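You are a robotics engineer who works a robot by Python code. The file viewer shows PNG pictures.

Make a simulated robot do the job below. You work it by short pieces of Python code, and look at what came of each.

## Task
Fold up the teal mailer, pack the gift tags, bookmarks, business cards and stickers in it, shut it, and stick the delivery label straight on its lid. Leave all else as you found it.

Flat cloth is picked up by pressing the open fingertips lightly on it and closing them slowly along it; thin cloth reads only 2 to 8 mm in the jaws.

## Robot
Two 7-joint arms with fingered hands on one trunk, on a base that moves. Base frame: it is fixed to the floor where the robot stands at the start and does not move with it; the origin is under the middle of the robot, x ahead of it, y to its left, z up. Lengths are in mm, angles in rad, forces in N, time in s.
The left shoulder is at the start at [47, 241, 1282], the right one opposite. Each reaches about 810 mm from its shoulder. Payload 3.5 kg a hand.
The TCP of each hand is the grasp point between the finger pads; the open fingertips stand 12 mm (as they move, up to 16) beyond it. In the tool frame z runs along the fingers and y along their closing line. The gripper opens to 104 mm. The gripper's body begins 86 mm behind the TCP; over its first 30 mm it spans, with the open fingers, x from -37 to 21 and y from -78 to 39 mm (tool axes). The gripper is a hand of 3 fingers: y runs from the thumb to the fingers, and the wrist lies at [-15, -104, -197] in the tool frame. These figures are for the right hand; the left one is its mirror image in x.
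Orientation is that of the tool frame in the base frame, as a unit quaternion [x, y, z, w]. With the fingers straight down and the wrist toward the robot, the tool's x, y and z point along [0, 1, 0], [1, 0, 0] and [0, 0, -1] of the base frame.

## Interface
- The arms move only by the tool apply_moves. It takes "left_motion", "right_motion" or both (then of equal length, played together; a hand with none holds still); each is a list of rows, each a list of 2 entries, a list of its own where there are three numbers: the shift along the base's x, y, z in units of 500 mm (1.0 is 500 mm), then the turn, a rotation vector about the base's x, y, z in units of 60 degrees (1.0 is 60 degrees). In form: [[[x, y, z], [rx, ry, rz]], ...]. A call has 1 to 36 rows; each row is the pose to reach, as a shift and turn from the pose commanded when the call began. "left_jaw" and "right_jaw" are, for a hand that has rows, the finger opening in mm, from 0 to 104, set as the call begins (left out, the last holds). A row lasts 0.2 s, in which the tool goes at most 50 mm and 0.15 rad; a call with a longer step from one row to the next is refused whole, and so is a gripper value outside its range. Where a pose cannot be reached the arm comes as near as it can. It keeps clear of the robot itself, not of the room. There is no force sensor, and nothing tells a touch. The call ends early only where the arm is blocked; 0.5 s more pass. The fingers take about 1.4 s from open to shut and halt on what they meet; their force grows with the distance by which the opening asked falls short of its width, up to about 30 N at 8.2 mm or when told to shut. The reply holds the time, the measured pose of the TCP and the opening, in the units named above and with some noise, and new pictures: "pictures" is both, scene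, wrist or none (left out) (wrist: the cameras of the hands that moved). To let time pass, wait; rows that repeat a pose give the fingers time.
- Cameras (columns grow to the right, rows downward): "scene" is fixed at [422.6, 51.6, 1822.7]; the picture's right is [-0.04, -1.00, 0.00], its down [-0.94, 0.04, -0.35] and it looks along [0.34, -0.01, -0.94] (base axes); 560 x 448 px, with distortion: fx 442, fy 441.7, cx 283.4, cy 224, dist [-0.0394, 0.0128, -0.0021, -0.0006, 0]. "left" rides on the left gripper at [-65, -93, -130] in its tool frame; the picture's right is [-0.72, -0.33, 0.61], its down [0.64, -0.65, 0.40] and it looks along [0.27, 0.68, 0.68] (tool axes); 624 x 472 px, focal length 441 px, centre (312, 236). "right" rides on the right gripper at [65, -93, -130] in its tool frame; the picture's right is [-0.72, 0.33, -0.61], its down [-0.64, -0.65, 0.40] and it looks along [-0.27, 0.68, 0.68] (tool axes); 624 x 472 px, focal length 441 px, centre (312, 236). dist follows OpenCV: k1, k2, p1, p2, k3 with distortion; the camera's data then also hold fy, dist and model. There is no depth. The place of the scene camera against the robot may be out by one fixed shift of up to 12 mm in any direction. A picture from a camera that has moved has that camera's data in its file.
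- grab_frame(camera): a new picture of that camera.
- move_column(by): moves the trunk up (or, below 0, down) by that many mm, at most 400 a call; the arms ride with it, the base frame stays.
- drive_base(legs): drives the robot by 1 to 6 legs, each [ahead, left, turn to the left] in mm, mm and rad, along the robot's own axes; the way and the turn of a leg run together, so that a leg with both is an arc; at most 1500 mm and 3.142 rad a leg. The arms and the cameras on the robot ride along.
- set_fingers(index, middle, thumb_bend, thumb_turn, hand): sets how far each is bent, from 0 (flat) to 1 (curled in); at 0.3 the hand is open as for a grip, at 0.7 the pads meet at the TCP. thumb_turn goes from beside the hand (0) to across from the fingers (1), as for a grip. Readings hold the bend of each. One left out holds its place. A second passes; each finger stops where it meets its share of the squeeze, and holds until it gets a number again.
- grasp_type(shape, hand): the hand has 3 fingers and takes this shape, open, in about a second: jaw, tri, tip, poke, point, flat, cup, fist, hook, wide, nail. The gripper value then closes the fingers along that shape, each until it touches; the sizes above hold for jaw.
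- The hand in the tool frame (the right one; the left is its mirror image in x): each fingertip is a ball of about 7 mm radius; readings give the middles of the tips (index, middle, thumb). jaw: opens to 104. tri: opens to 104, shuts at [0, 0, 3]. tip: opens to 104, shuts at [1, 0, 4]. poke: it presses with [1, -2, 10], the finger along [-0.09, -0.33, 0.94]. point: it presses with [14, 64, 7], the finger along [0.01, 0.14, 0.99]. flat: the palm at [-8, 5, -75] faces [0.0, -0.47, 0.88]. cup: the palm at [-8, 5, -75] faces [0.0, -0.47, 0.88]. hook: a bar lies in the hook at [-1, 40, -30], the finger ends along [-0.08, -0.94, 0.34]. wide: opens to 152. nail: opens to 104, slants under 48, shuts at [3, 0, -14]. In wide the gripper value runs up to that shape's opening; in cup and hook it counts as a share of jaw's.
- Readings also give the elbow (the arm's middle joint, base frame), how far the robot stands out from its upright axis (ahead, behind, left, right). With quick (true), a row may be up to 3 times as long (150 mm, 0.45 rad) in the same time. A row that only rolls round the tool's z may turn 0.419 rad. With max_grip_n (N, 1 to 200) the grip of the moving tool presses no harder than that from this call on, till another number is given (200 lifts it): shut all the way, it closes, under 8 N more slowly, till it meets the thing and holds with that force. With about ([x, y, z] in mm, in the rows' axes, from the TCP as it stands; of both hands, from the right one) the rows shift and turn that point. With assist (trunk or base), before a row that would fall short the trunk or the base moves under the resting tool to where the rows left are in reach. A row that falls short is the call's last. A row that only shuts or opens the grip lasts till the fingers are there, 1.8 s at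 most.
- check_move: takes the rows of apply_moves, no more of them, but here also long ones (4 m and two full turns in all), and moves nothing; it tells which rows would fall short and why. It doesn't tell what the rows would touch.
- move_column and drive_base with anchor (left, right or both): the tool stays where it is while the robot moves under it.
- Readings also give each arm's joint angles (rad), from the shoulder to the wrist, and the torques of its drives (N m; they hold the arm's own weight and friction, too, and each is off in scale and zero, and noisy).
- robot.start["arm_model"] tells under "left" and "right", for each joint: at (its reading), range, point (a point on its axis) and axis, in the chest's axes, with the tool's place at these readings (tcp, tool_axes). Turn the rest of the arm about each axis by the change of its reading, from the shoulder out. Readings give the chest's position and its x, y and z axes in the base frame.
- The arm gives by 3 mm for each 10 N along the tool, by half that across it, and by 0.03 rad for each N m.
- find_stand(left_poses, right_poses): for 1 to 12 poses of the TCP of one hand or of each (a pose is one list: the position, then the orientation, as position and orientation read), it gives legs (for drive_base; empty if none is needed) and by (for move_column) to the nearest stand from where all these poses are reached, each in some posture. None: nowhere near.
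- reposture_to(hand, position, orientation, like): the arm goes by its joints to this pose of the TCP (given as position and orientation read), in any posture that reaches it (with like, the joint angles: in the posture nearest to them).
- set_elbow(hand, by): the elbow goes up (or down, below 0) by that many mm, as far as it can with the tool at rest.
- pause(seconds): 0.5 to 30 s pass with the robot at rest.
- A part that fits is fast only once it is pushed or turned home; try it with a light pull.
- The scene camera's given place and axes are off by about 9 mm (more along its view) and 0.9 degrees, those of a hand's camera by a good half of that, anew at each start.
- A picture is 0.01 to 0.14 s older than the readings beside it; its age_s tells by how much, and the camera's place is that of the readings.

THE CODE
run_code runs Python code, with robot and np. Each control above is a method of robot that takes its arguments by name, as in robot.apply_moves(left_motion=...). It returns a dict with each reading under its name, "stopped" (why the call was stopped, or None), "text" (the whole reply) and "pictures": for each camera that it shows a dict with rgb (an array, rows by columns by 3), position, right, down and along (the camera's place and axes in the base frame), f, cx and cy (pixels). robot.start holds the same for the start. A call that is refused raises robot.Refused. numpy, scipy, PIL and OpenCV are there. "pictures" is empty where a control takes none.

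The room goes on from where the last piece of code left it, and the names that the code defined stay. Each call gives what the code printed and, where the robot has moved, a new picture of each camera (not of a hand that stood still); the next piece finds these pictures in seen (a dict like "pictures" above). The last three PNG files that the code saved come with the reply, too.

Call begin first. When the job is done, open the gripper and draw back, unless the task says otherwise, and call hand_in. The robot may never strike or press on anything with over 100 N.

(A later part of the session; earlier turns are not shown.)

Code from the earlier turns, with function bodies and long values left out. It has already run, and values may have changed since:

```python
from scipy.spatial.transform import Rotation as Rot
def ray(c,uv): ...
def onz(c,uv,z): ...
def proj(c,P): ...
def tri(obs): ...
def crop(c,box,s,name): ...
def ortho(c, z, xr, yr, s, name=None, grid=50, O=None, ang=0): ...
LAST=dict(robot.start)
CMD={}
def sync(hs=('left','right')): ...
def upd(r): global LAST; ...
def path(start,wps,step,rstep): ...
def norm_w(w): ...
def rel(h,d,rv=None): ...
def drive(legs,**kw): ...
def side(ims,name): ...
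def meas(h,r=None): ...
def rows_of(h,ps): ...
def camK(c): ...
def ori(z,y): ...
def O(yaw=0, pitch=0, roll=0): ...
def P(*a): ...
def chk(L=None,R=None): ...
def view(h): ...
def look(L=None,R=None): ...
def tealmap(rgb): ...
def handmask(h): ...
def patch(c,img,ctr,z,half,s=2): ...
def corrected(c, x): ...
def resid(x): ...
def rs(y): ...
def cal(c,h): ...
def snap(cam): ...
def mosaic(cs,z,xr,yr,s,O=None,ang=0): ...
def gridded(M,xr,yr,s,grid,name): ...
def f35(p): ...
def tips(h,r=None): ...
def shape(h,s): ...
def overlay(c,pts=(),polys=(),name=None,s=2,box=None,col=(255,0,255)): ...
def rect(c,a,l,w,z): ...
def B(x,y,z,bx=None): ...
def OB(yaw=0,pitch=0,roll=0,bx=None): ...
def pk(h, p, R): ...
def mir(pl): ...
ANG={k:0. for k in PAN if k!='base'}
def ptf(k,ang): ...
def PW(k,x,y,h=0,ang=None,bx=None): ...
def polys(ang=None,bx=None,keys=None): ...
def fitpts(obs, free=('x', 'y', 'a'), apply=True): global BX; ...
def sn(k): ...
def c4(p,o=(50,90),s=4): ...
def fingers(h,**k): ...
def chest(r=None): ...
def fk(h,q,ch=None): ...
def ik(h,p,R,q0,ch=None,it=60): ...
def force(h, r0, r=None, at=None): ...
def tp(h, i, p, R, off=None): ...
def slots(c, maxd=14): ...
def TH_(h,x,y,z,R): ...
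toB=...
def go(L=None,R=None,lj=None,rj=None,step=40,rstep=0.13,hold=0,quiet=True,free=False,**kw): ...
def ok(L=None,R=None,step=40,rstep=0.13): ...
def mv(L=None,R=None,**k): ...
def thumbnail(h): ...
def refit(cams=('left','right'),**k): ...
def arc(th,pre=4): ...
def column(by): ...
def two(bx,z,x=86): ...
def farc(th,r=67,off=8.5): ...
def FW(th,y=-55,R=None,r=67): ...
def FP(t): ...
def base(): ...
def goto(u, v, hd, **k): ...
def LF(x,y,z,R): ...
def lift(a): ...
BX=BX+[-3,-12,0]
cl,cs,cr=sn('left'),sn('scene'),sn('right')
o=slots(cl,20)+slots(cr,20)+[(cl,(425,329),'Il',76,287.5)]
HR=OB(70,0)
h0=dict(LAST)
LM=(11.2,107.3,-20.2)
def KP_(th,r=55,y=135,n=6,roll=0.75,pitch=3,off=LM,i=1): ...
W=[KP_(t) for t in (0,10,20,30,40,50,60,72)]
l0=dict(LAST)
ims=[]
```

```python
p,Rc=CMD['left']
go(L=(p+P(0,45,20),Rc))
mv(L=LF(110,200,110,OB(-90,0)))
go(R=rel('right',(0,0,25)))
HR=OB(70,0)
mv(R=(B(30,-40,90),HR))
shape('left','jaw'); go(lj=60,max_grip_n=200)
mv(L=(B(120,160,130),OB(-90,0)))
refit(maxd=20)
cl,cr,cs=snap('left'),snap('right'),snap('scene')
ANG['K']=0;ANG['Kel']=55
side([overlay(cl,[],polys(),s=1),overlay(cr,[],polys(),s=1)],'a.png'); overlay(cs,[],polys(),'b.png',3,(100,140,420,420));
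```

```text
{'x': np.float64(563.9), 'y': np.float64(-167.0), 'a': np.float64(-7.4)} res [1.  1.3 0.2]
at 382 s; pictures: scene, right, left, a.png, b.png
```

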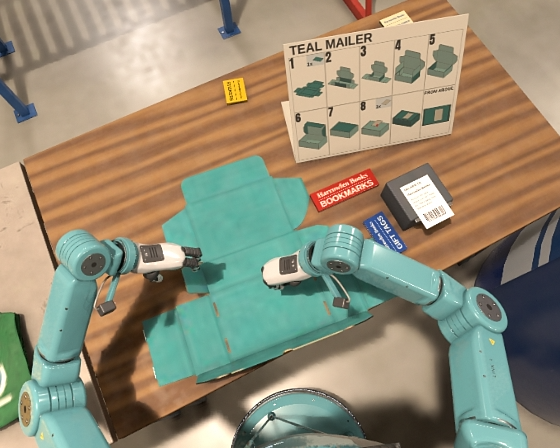

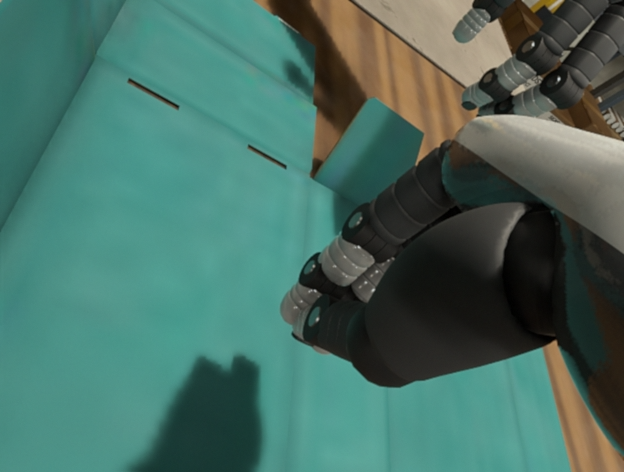

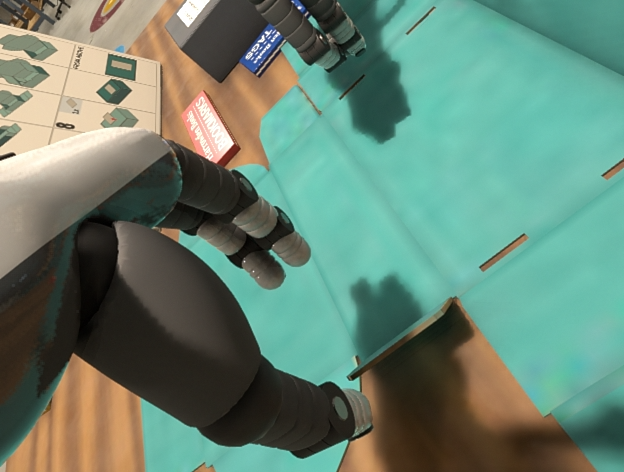

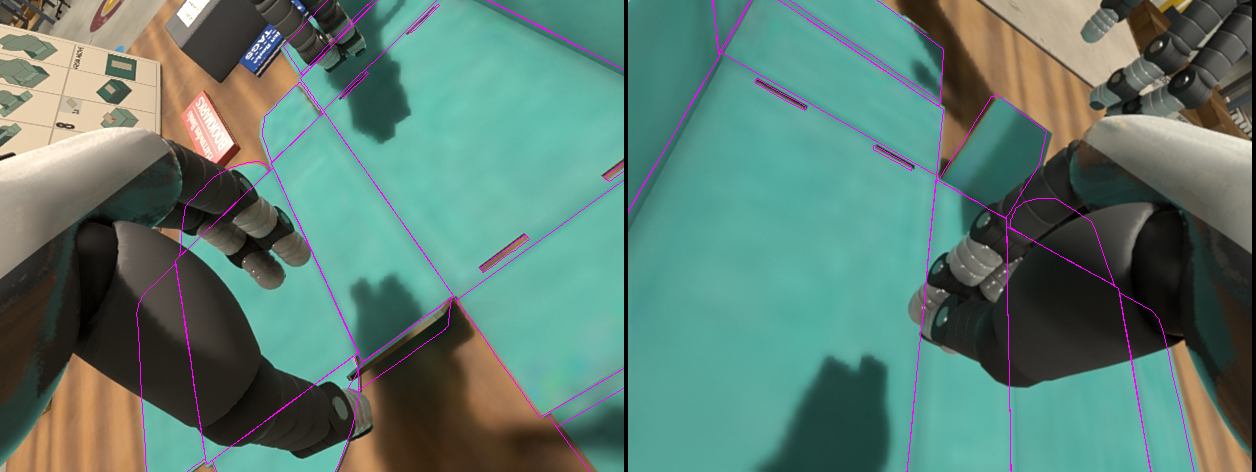

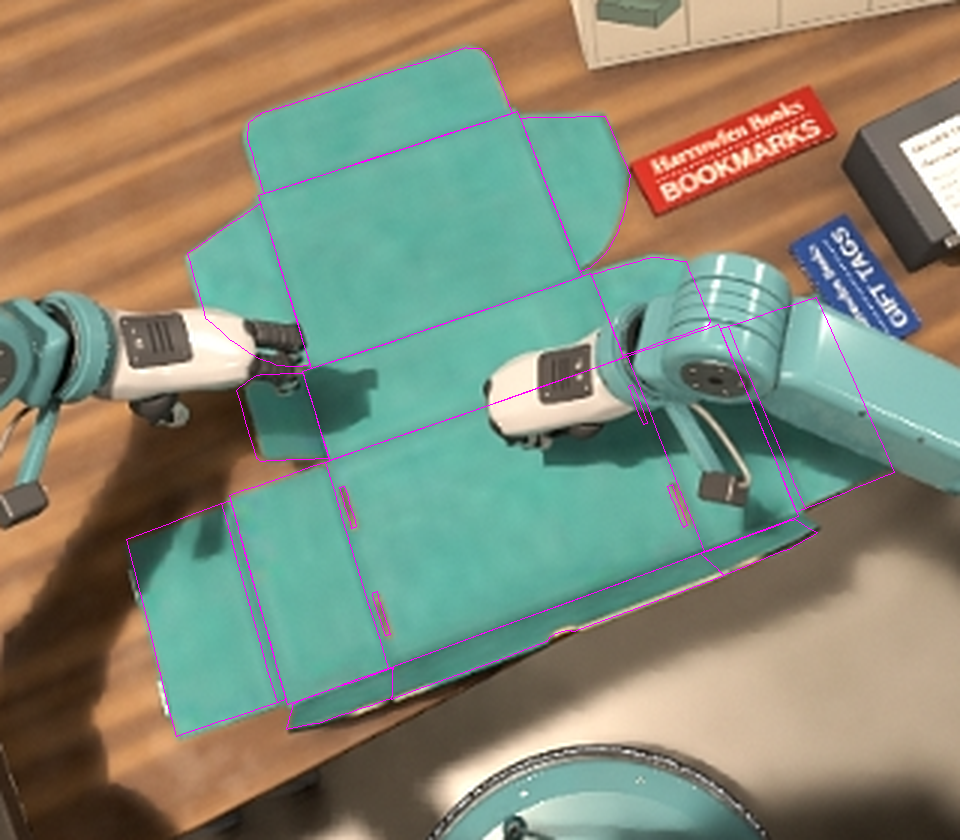

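```python
def KE(th,r=52,d=38,phi=65,roll=None,back=0):
    a=dict(ANG,K=th,Kel=phi); p=PW('Kel',82+r,122.5+d+back,0,a)
    ro=-8+0.72*th if roll is None else roll
    return (p,Rot.from_euler('z',BX[2],degrees=True)*Rot.from_euler('y',-ro,degrees=True)*O(-90,90-phi))
print(ok(L=[KE(0,back=60)]+[KE(t) for t in (0,20,40,60,75,89)]))
mv(L=KE(0,back=60),R=(B(25,-30,32),HR),lj=45); h0=dict(LAST)
go(L=KE(0),R=(B(25,-30,5),HR),step=10,hold=1); print(force('right',h0))
go(lj=0,max_grip_n=25,quiet=False); l0=dict(LAST); ims=[]
for a,b in [(0,20),(20,45)]:
    go(L=[KE(t) for t in np.linspace(a,b,5)[1:]],step=8,hold=1); F=force('left',l0); print(b,toB(meas('left')[0]),F,toB(tips('right')[0]),LAST['left_grip_width'])
    ims.append(snap('left')['rgb'])
side(ims,'a.png')
```

```text
True
OFF right at [ 584.81 -200.07  812.2 ] err [ 0.02 -0.05  6.9 ] rot err [ 0.01 -0.01  0.  ] w 0.0
[-1.28 -1.1  18.48]
 left at [716.15 -46.87 835.6 ] err [ 1.51  0.07 -0.14] rot err [ 0.    0.   -0.01] w 0.2
20 [121.28 139.23  48.5 ] [ 0.63 -1.18 -4.11] [ 21.58 -26.47  10.92] 0.2
OFF left at [680.51 -41.38 862.8 ] err [5.13 0.45 0.38] rot err [ 0.01 -0.01  0.01] w 0.2
45 [ 99.44 139.67  62.5 ] [ 3.62  0.17 -2.33] [ 19.61 -25.04  10.22] 0.2
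at 391 s; pictures: scene, right, left, a.png
```

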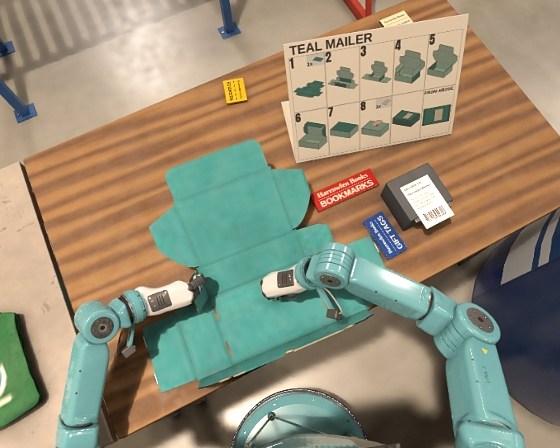

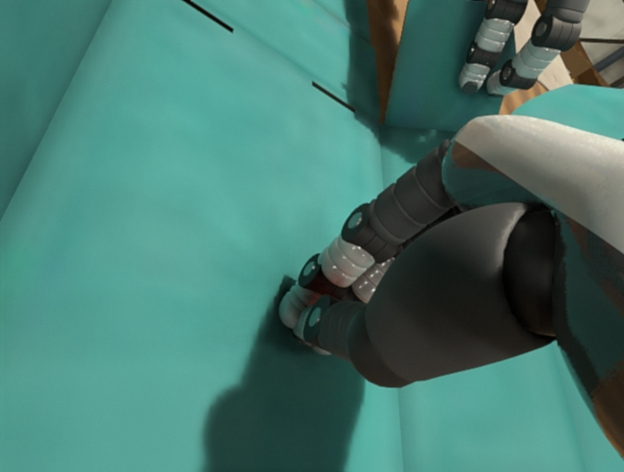

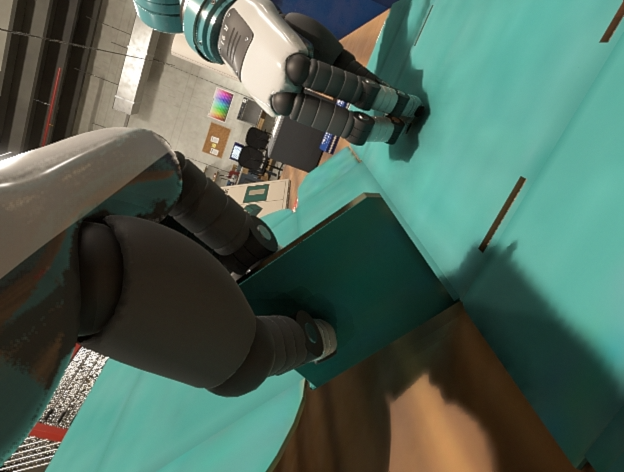

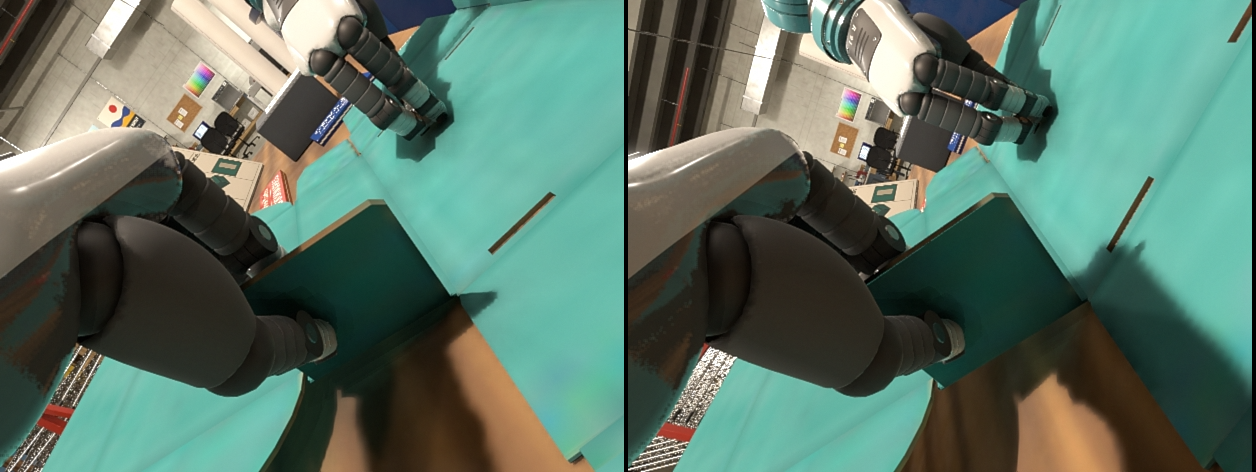

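```python
cl,cs,cr=sn('left'),sn('scene'),sn('right')
ANG['K']=32;ANG['Kel']=65
fitpts([(cl,(502,214),'base',42.5,119.5),(cr,(333,96),'base',42.5,119.5),(cl,(459,301),'base',82,125),(cs,(144,335),'Il',76,287.5),(cs,(161,392),'Il',-76,287.5),(cl,(378,194),'Kel',86,198),(cl,(314,389),'K',158,122.5),(cs,(149,227),'Wl',287,184),(cs,(302,169),'Wr',287,-184)],('x','y','a','K','Kel','D'))
overlay(cl,tips('left'),polys(),'a.png',2); overlay(cs,[],polys(),'b.png',3,(100,120,420,420));
```

```text
{'x': np.float64(562.7), 'y': np.float64(-167.1), 'a': np.float64(-3.8), 'K': np.float64(33.4), 'Kel': np.float64(68.1), 'D': np.float64(2.8)} res [2.3 5.  2.7 7.4 1.9 1.3 2.6 2.3 1.6]
at 391 s; pictures: a.png, b.png
```

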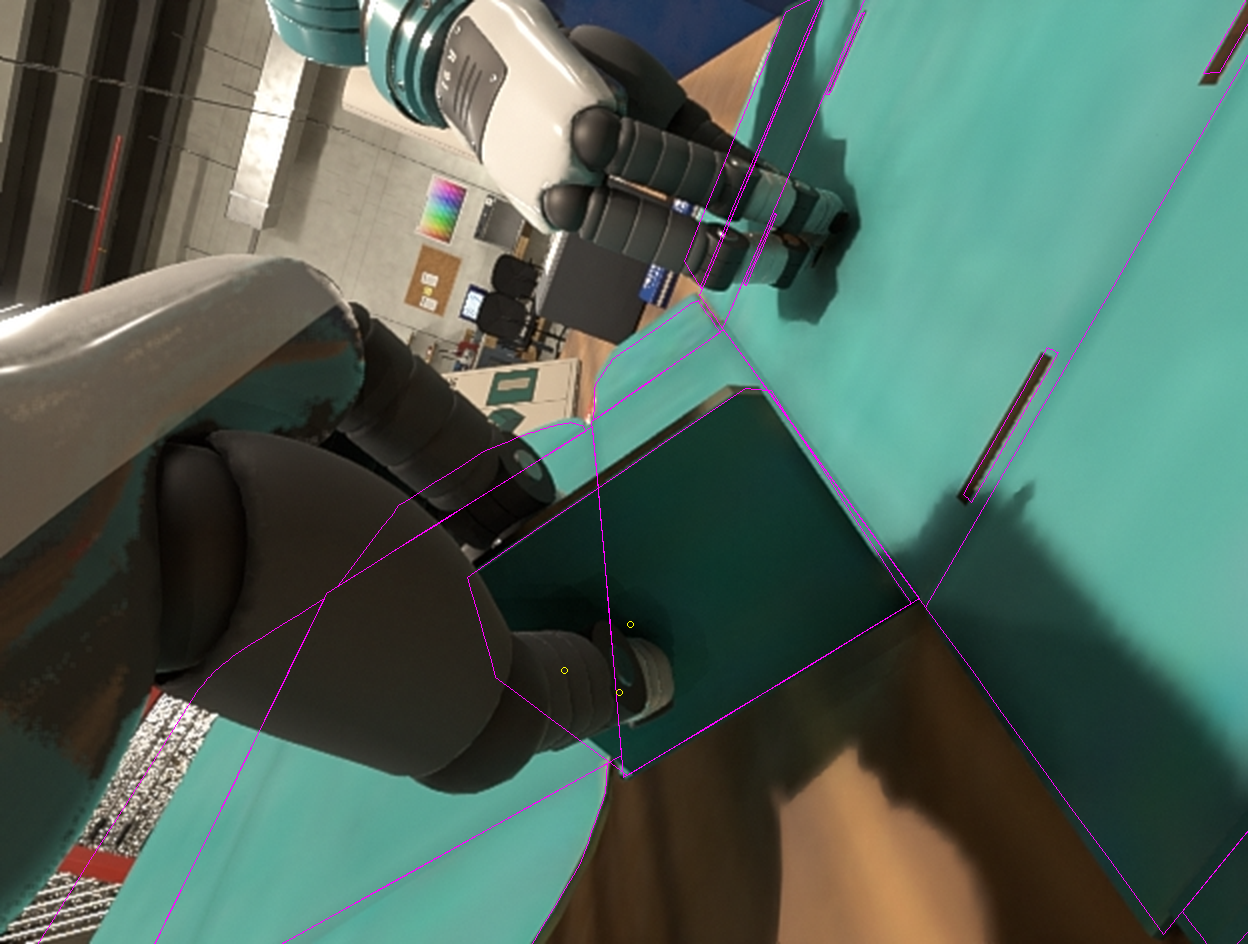

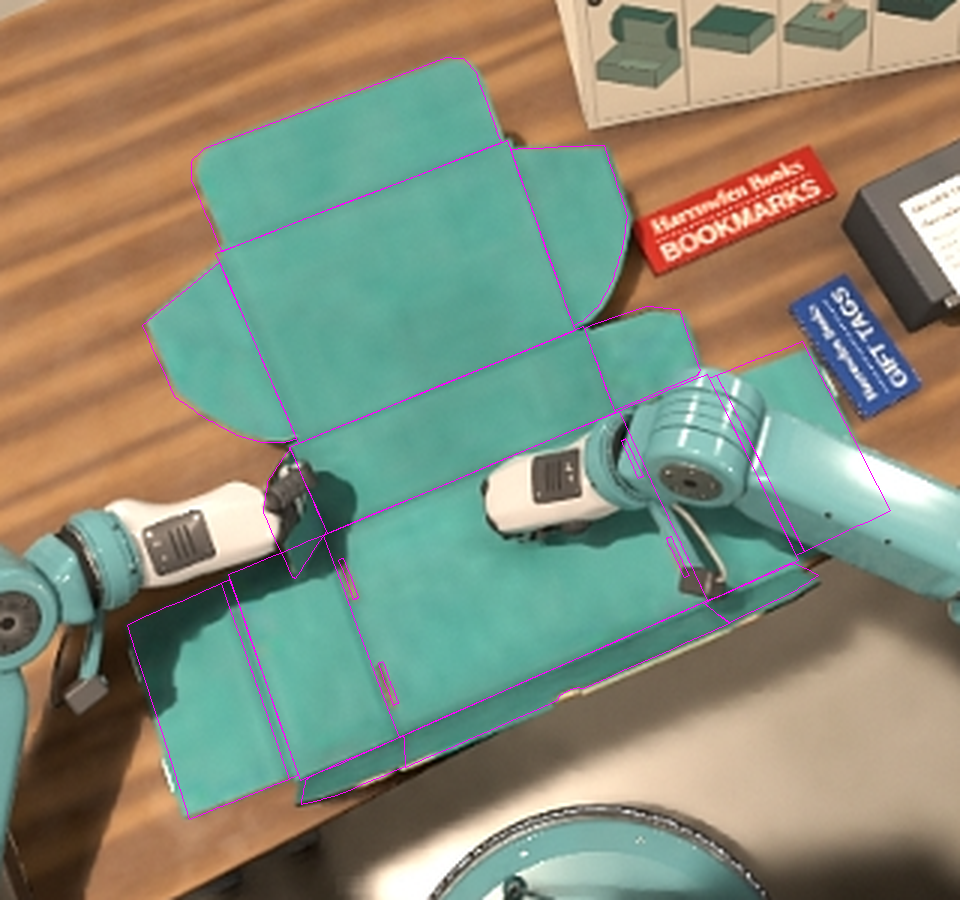

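```python
def about(pose,pt,axis,deg,frac=1.0):
    p,R=pose; ax=np.array(axis,float); ax/=np.linalg.norm(ax)
    return (pt+Rot.from_rotvec(ax*np.radians(deg)).apply(p-pt),Rot.from_rotvec(ax*np.radians(deg*frac))*R)
def BD(x,y,z): return Rot.from_euler('z',BX[2],degrees=True).apply([x,y,z])
def parts(h,pose):
    s=1 if h=='right' else -1; p,R=pose
    return {k:toB(p+R.apply(v)).round(0) for k,v in dict(cam=(65*s,-93,-130),wrist=(-15*s,-104,-197),tcp=(0,0,0)).items()}
p0=meas('left')
for d in (0,20,35,45,52): print(d,parts('left',about(p0,B(82,0,1),BD(0,-1,0),d)))
print(ok(L=[about(p0,B(82,0,1),BD(0,-1,0),d) for d in (15,30,45,52)]),LAST['left_joint angles'],LAST['left_elbow'])
```

```text
0 {'cam': array([ 25., 277., 108.]), 'wrist': array([ 76., 312., 193.]), 'tcp': array([109., 133.,  62.])}
20 {'cam': array([ -8., 277.,  82.]), 'wrist': array([ 11., 312., 179.]), 'tcp': array([ 86., 133.,  68.])}
35 {'cam': array([-26., 277.,  56.]), 'wrist': array([-33., 312., 154.]), 'tcp': array([ 69., 133.,  67.])}
45 {'cam': array([-34., 277.,  36.]), 'wrist': array([-58., 312., 132.]), 'tcp': array([ 58., 133.,  64.])}
52 {'cam': array([-38., 277.,  22.]), 'wrist': array([-73., 312., 114.]), 'tcp': array([ 50., 133.,  60.])}
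True [0.316, 0.649, -0.119, 1.946, 1.499, -1.112, -1.306] [279.7, 451.7, 915.3]
at 391 s; pictures: scene
```

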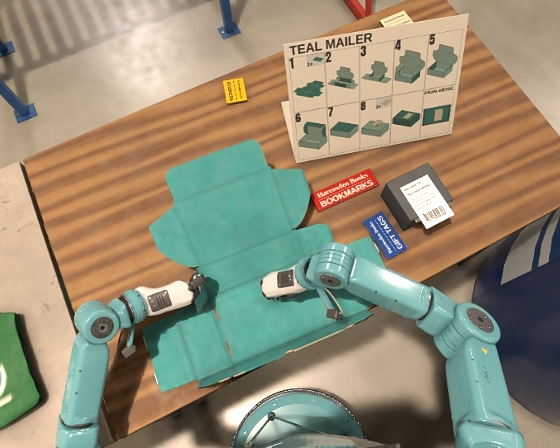

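```python
upd(robot.set_elbow(hand='left',by=120)); print(LAST['left_elbow'])
CMD['left']=meas('left'); p0=CMD['left']; pt=B(82,0,1); ax=BD(0,-1,0); l0=dict(LAST)
for a,b in [(0,22),(22,44)]:
    go(L=[about(p0,pt,ax,d) for d in np.linspace(a,b,5)[1:]],step=8,hold=1); print(b,force('left',l0),toB(tips('right')[0]),LAST['left_elbow'])
cs=snap('scene'); cl=snap('left')
go(L=[about(p0,pt,ax,d) for d in np.linspace(44,10,6)[1:]],step=8,hold=1)
go(lj=45,max_grip_n=200)
p,Rc=CMD['left']; go(L=(p-Rc.apply([0,0,65]),Rc),step=15)
ANG['K']=77;ANG['D']=0
side([overlay(cs,[],polys(),None,2,(100,120,420,420)),overlay(cl,[],polys(),None,1)],'a.png')
```

```text
[301.9, 539.4, 1031.9]
22 [-0.68  2.1  -1.93] [ 18.99 -25.93  10.24] [269.1, 549.9, 1048.4]
44 [ 16.43 -13.89  -9.53] [ 19.01 -25.91  10.23] [213.4, 532.3, 1001.5]
at 400 s; pictures: scene, left, a.png
```

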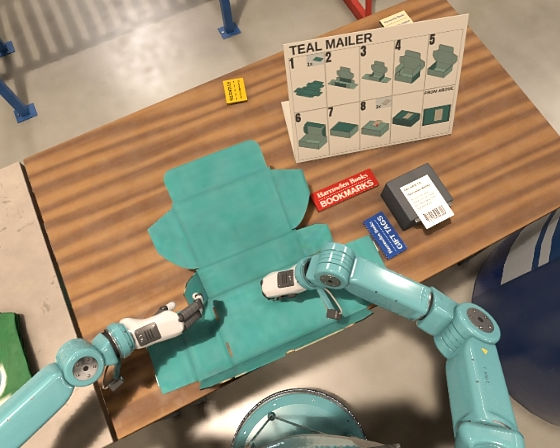

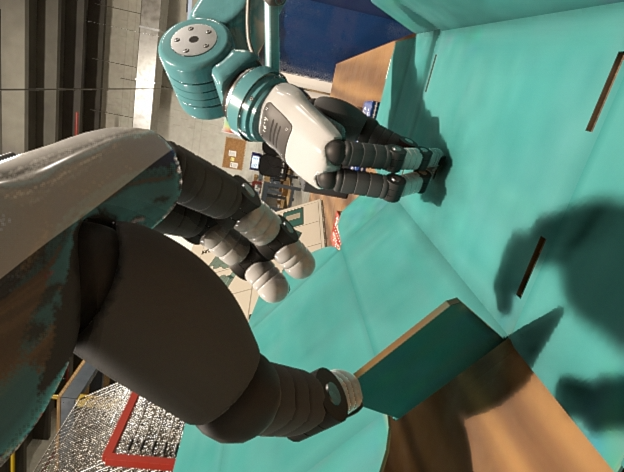

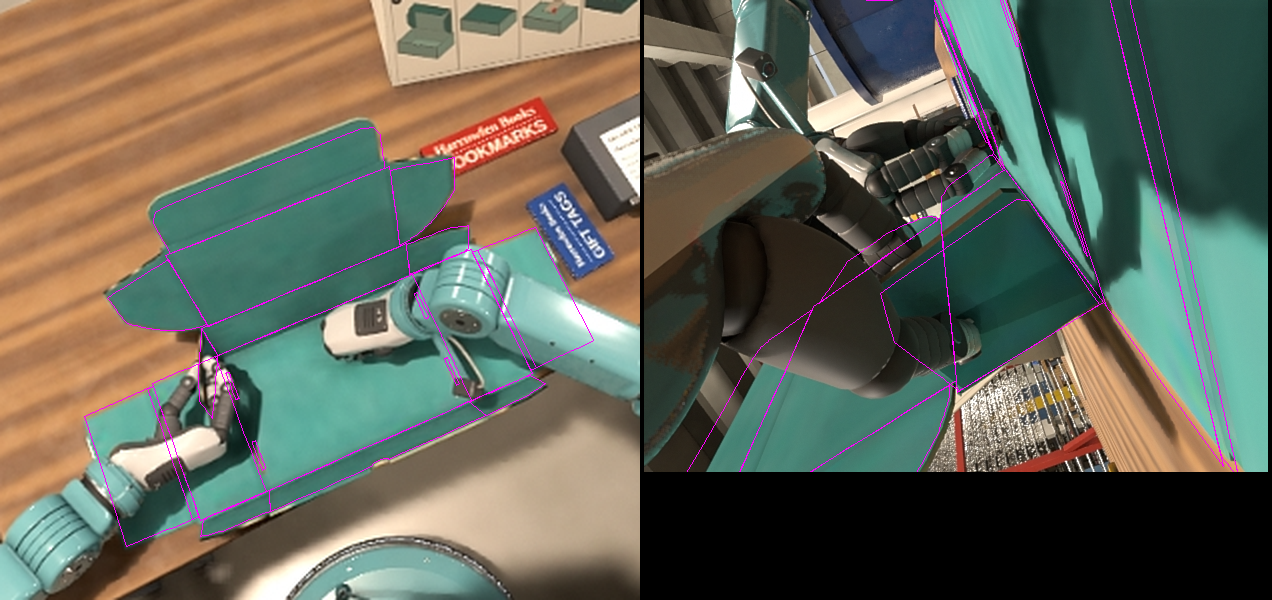

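```python
p,Rc=CMD['left']
mv(L=[(B(20,190,150),OB(-60,15)),(B(40,150,160),OB(-15,10))])
shape('left','poke')
cl,cr,cs=snap('left'),snap('right'),snap('scene')
o=slots(cl,20)+slots(cr,20); print(len(o))
ANG['K']=35
fitpts(o+[(cs,(144,335),'Il',76,287.5),(cs,(161,392),'Il',-76,287.5),(cs,(147,229),'Wl',287,184),(cs,(302,168),'Wr',287,-184)],('x','y','a','K'))
overlay(cl,tips('left'),polys(),'a.png',2); overlay(cs,[],polys(),'b.png',3,(100,120,420,420));
```

```text
('left hand would fall short', 'row 3, 4, 5, 6 (row 3: joint 4 at its end (1 is at the shoulder); short by 12.0 mm and 0.14 rad; the last pose is in reach with the trunk moved by 100.0 mm; with assist the robot looks for a place from which the rows are in reach)')
Traceback (most recent call last):
  File "code60", line 3, in <module>
    mv(L=[(B(20,190,150),OB(-60,15)),(B(40,150,160),OB(-15,10))])
    ~~^^^^^^^^^^^^^^^^^^^^^^^^^^^^^^^^^^^^^^^^^^^^^^^^^^^^^^^^^^^
  File "code32", line 42, in mv
    if not ok(L,R): raise RuntimeError('not in reach')
                    ^^^^^^^^^^^^^^^^^^^^^^^^^^^^^^^^^^
RuntimeError: not in reach
at 400 s; pictures: scene
```

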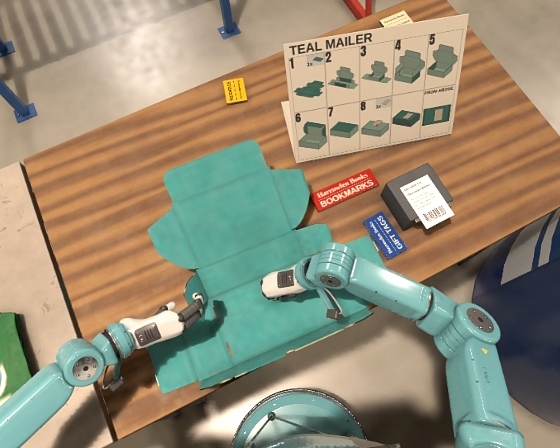

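```python
go(R=rel('right',(0,0,25)),L=rel('left',(0,10,15)))
column(70)
goto(125,-60,-15)
mv(L=[(B(30,170,140),OB(-50,10)),(B(50,150,140),OB(-20,5))],R=(B(10,-40,100),OB(60,0)))
shape('left','poke')
cl,cr,cs=snap('left'),snap('right'),snap('scene')
o=slots(cl,20)+slots(cr,20); print(len(o))
ANG['K']=35
fitpts(o+[(cs,(144,335),'Il',76,287.5),(cs,(147,229),'Wl',287,184),(cs,(302,168),'Wr',287,-184)],('x','y','a','K'))
side([overlay(cl,[],polys(),s=1),overlay(cr,[],polys(),s=1)],'a.png'); overlay(cs,[],polys(),'b.png',3,(100,120,420,420));
```

```text
chest [ 200.17  -62.85 1221.9 ]
base [140.2, -5.4, 0.165] [509.0, 240.0, 602.0, 392.0]
base uv [125.3 -63.1 -15.1]
3
{'x': np.float64(563.4), 'y': np.float64(-166.4), 'a': np.float64(-3.6), 'K': np.float64(37.9)} res [2.8 1.6 2.5 7.1 1.3 1. ]
at 408 s; pictures: scene, right, left, a.png, b.png
```

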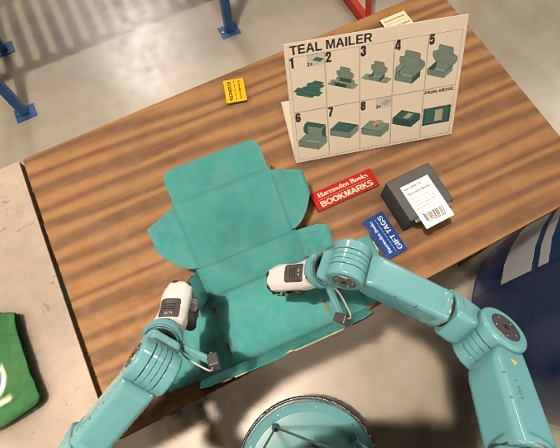

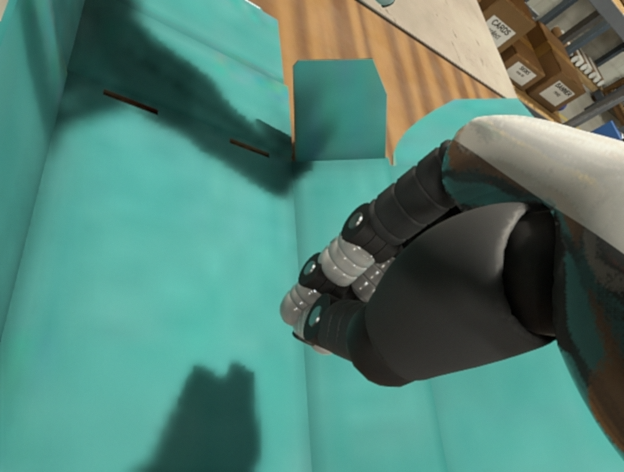

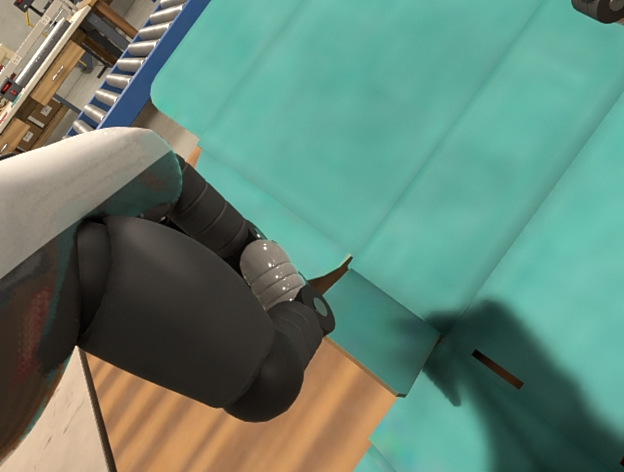

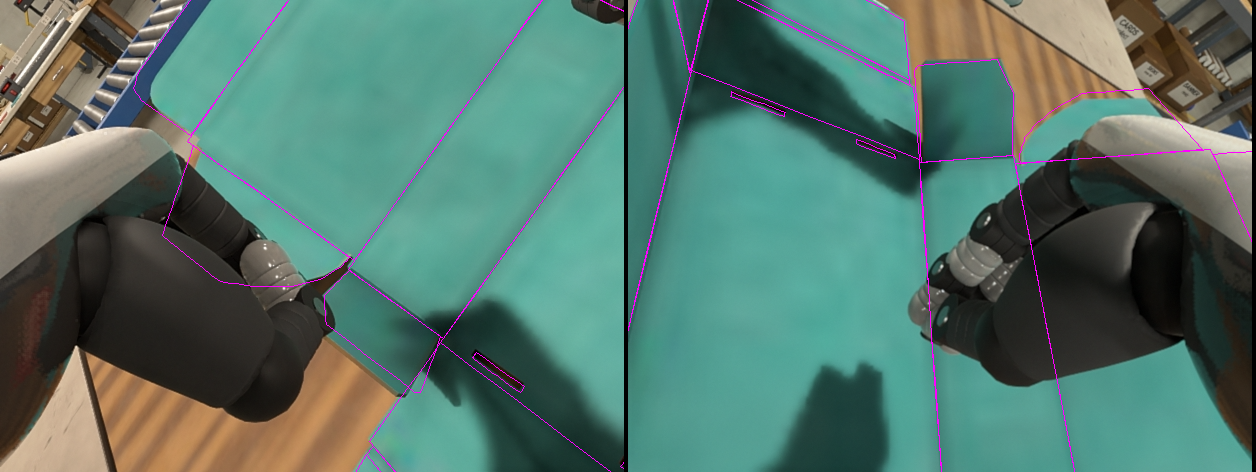

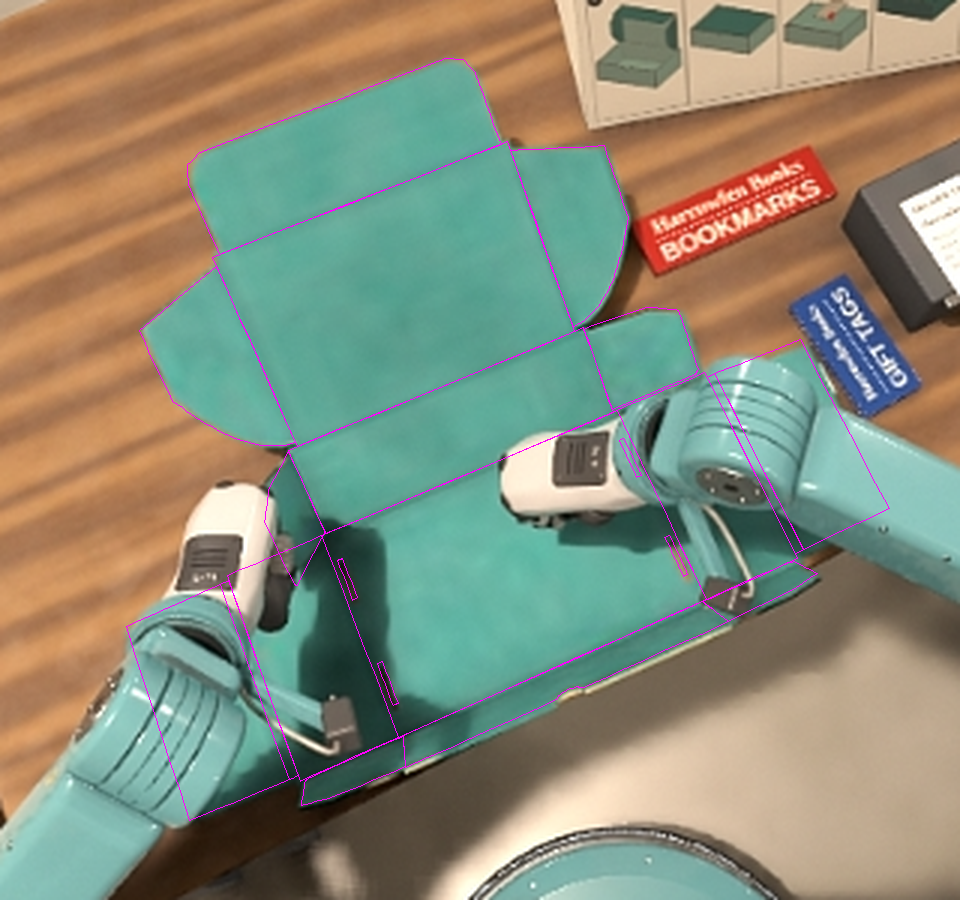

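```python
print(LAST['left_bend'],LAST['left_fingertips'])
upd(robot.pause(seconds=1.5)); print(LAST['left_bend'],LAST['left_fingertips'])
ANG['K']=36; ANG['Kel']=57
LP=tuple(LAST['left_fingertips'][0])
def EU(phi,K=36,r=42,d=56,off=9.5): 
    return tp('left',0,PW('Kel',82+r,122.5+d,off,dict(ANG,K=K,Kel=phi)),OB(-10,20),off=LP)
HR=OB(65,0)
w0=EU(80); print(toB(w0[0]))
mv(L=[(w0[0]+P(-15,0,50),w0[1]),w0],R=(B(10,-30,32),HR))
go(R=(B(10,-30,6),HR),step=8,hold=1); l0=dict(LAST)
go(L=[EU(p,K) for p,K in [(60,36),(45,35),(30,34),(15,32),(5,30),(0,28)]],step=10,hold=1); print(force('left',l0),toB(tips('left')[0]))
c1=snap('right');c2=snap('left')
go(L=[EU(20,36),EU(45,38)],step=15,hold=1)
c3=snap('right'); side([c1,c3],'a.png')
```

```text
[0.68, 0.9, 1.0, 0.92] [[-1.7, 3.7, 4.2], [9.1, -3.1, -41.9], [-12.1, -0.6, -38.8]]
[0.71, 0.93, 1.0, 1.0] [[-1.6, -1.2, 2.7], [9.1, -4.3, -47.5], [-5.4, -3.1, -41.2]]
[ 83.07 124.41  74.59]
OFF right at [ 572.74 -199.07  814.  ] err [ 1.21 -2.09  7.7 ] rot err [ 0.01 -0.   -0.  ] w 0.0
[-2.39  0.75  1.6 ] [114.55 178.25  28.55]
at 418 s; pictures: scene, right, left, a.png
```

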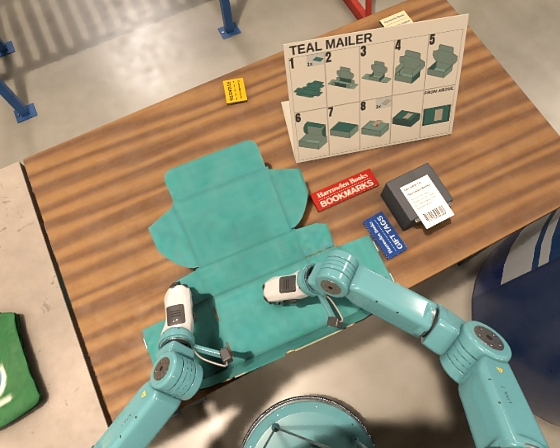

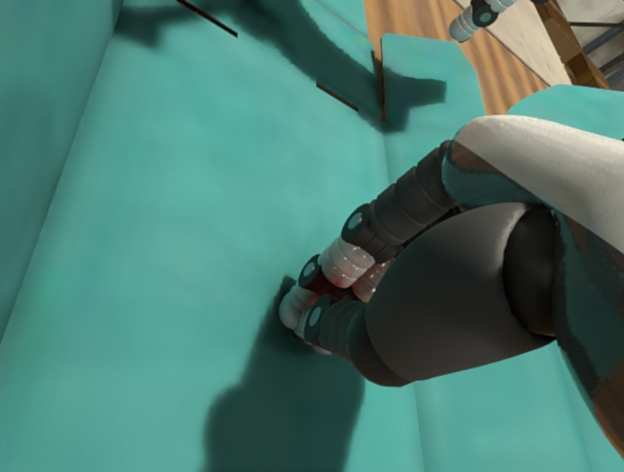

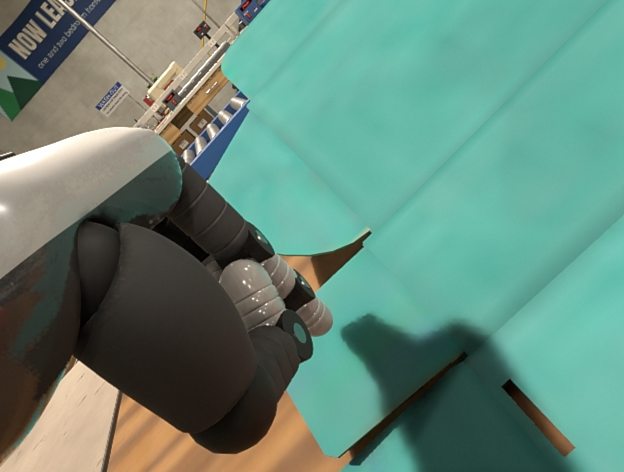

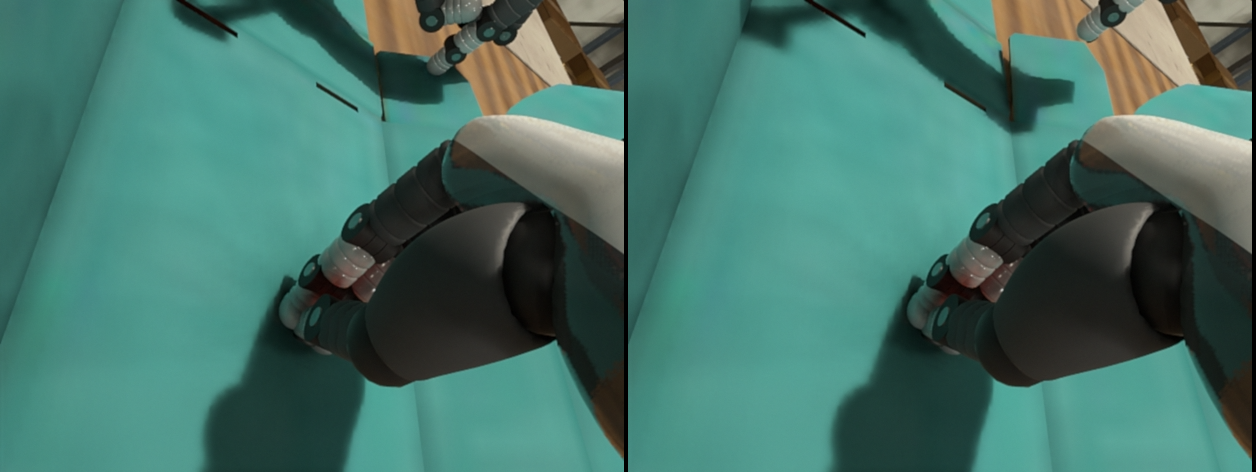

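```python
cl,cr=sn('left'),sn('right')
fitpts([(cr,(384,35),'Kel',86,198),(cr,(456,43),'Kel',141,199.5),(cl,(338,456),'Kel',86,198),(cl,(370,233),'K',158,118)],('K','Kel'))
go(R=rel('right',(0,0,28)))
mv(L=[(B(60,210,130),OB(-25,15))],R=(B(-35,35,35),HR))
goto(150,-55,-20)
column(-0)
mv(L=[(B(70,280,130),OB(-70,10))])
def flat(h,tb=0,tt=0):
    shape(h,'flat'); upd(robot.set_fingers(hand=h,index=0,middle=0,thumb_bend=tb,thumb_turn=tt)); upd(robot.pause(seconds=2)); print(h,LAST[h+'_fingertips'])
flat('left'); LI=tuple(LAST['left_fingertips'][0])
def KB(th,r=61,y=103,off=9.5,yaw=-103,pitch=15): 
    return tp('left',0,PW('K',82+r,y,-off,dict(ANG,K=th)),OB(yaw,pitch),off=LI)
print(parts('left',KB(33)),parts('left',KB(139)))
print(ok(L=[KB(33,y=240),KB(33)]+[KB(t) for t in (60,90,120,139)]))
```

```text
{'K': np.float64(31.9), 'Kel': np.float64(8.8)} res [ 4.2  2.2 10.7  7.1]
base [160.6, 15.0, 0.084] [505.0, 240.0, 562.0, 374.0]
base uv [152.3 -53.  -19.7]
chest [ 189.41  -67.4  1222.2 ]
left [[-11.8, 96.3, -24.9], [10.7, 106.4, -19.1], [-106.6, -45.6, -90.2]]
{'cam': array([134., 320.,  79.]), 'wrist': array([218., 329., 141.]), 'tcp': array([169., 185., -23.])} {'cam': array([ 38., 320., 101.]), 'wrist': array([122., 329., 163.]), 'tcp': array([ 73., 185.,  -1.])}
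('left hand would fall short', 'row 2, 3 (row 2: the arm is stretched; short by 16.0 mm and 0.052 rad; another posture of the arm reaches the last pose; with assist the robot looks for a place from which the rows are in reach)')
False
at 428 s; pictures: scene, right, left
```

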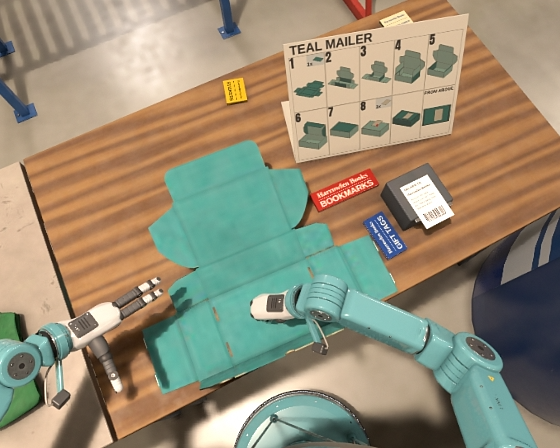

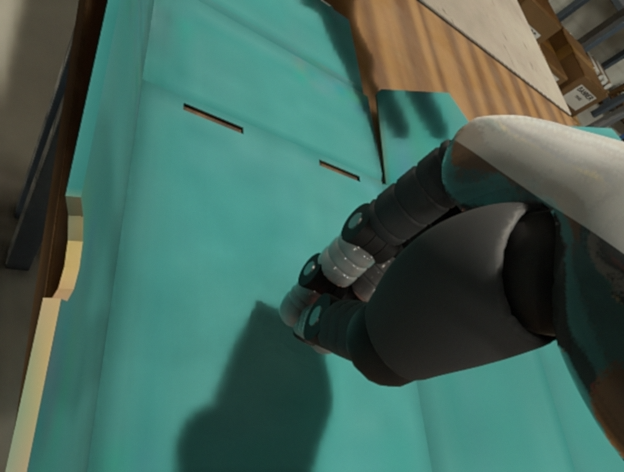

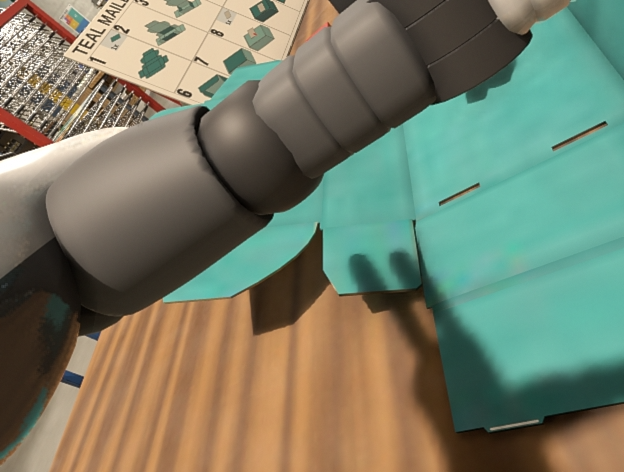

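```python
go(R=rel('right',(0,0,70)),L=rel('left',(0,0,50)))
column(-60)
ANG['K']=33;ANG['Kel']=10
print(ok(L=[KB(30,y=250),KB(30)]+[KB(t) for t in (60,90,120,139)]))
w=KB(30,y=235,r=66)
mv(L=[(w[0]+P(0,0,50),w[1]),w],R=(B(-35,35,35),HR))
go(R=(B(-35,35,6),HR),step=8,hold=1); l0=dict(LAST)
go(L=[KB(27,y=170,r=66),KB(28,y=104,r=63)],step=12,hold=1); print(force('left',l0),toB(tips('left')[0]),LAST['left_fingertips'])
for a,b in [(28,50),(50,75)]:
    go(L=[KB(t) for t in np.linspace(a,b,4)[1:]],step=10,hold=1); print(b,force('left',l0),toB(tips('left')[0]),LAST['left_fingertips'][0],toB(tips('right')[0]))
ANG['K']=75; overlay(snap('scene'),tips('left'),polys(),'b.png',3,(60,120,420,420));
```

```text
chest [ 205.3   -72.56 1164.6 ]
True
OFF right at [ 531.27 -128.06  812.9 ] err [0.61 1.24 6.6 ] rot err [ 0.01 -0.   -0.  ] w 0.0
[-1.21  0.93 -1.2 ] [140.74 105.37  19.22] [[-11.4, 96.2, -24.2], [10.7, 106.4, -19.1], [-106.6, -45.6, -90.2]]
50 [-0.29  1.22 -4.37] [127.6  102.68  40.86] [-11.8, 97.2, -26.9] [-39.56  39.13  10.12]
75 [ 1.43  0.51 -3.14] [106.03  99.42  61.85] [-11.6, 101.5, -30.7] [-39.56  39.13  10.12]
at 440 s; pictures: scene, right, left, b.png
```

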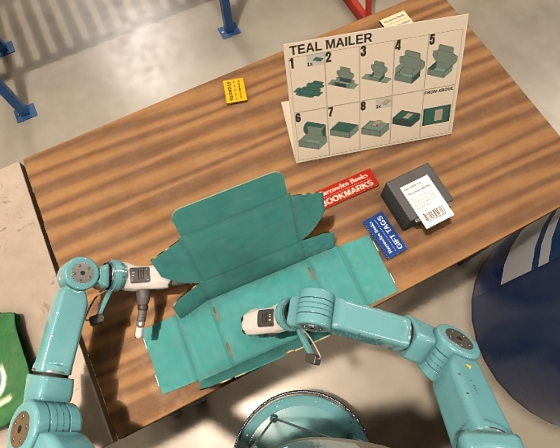

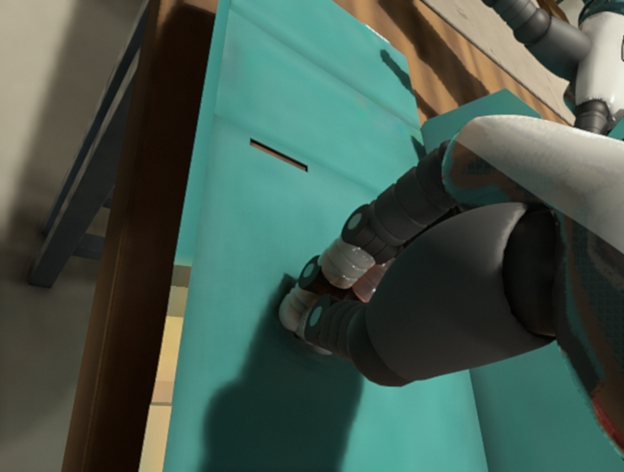

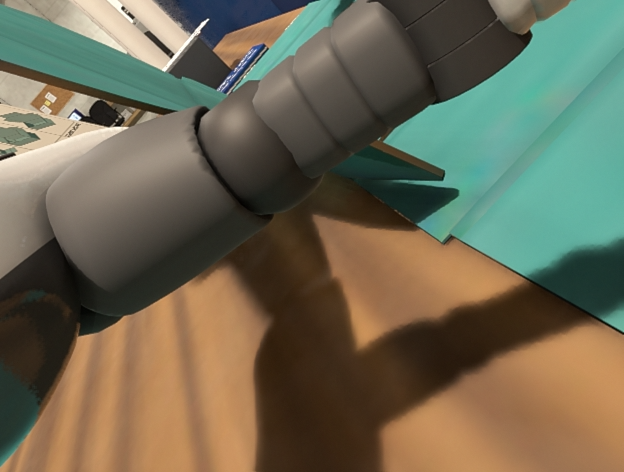

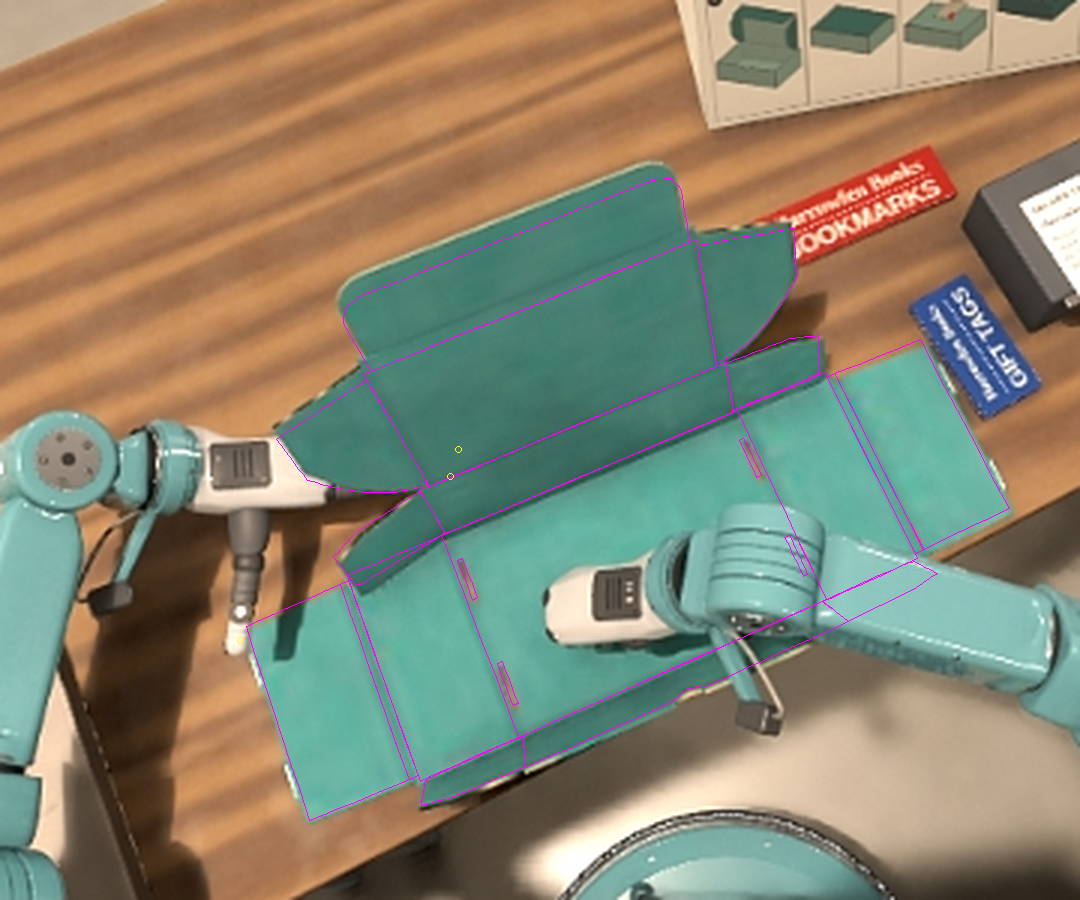

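```python
for a,b in [(75,92),(92,108)]:
    go(L=[KB(t,r=58) for t in np.linspace(a,b,4)[1:]],step=10,hold=1); print(b,force('left',l0),toB(tips('left')[0]),LAST['left_fingertips'][0],toB(tips('right')[0]))
ANG['K']=105; overlay(snap('scene'),tips('left'),polys(),'b.png',3,(60,140,420,440));
```

```text
92 [ 3.72 -0.47 -4.56] [ 89.59 102.92  53.64] [-12.8, 95.6, -23.0] [-39.62  39.26  10.12]
108 [ 7.45 -3.98  5.26] [78.79 99.67 65.37] [-8.9, 99.7, -28.9] [-39.9   39.37  10.32]
at 443 s; pictures: scene, left, b.png
```

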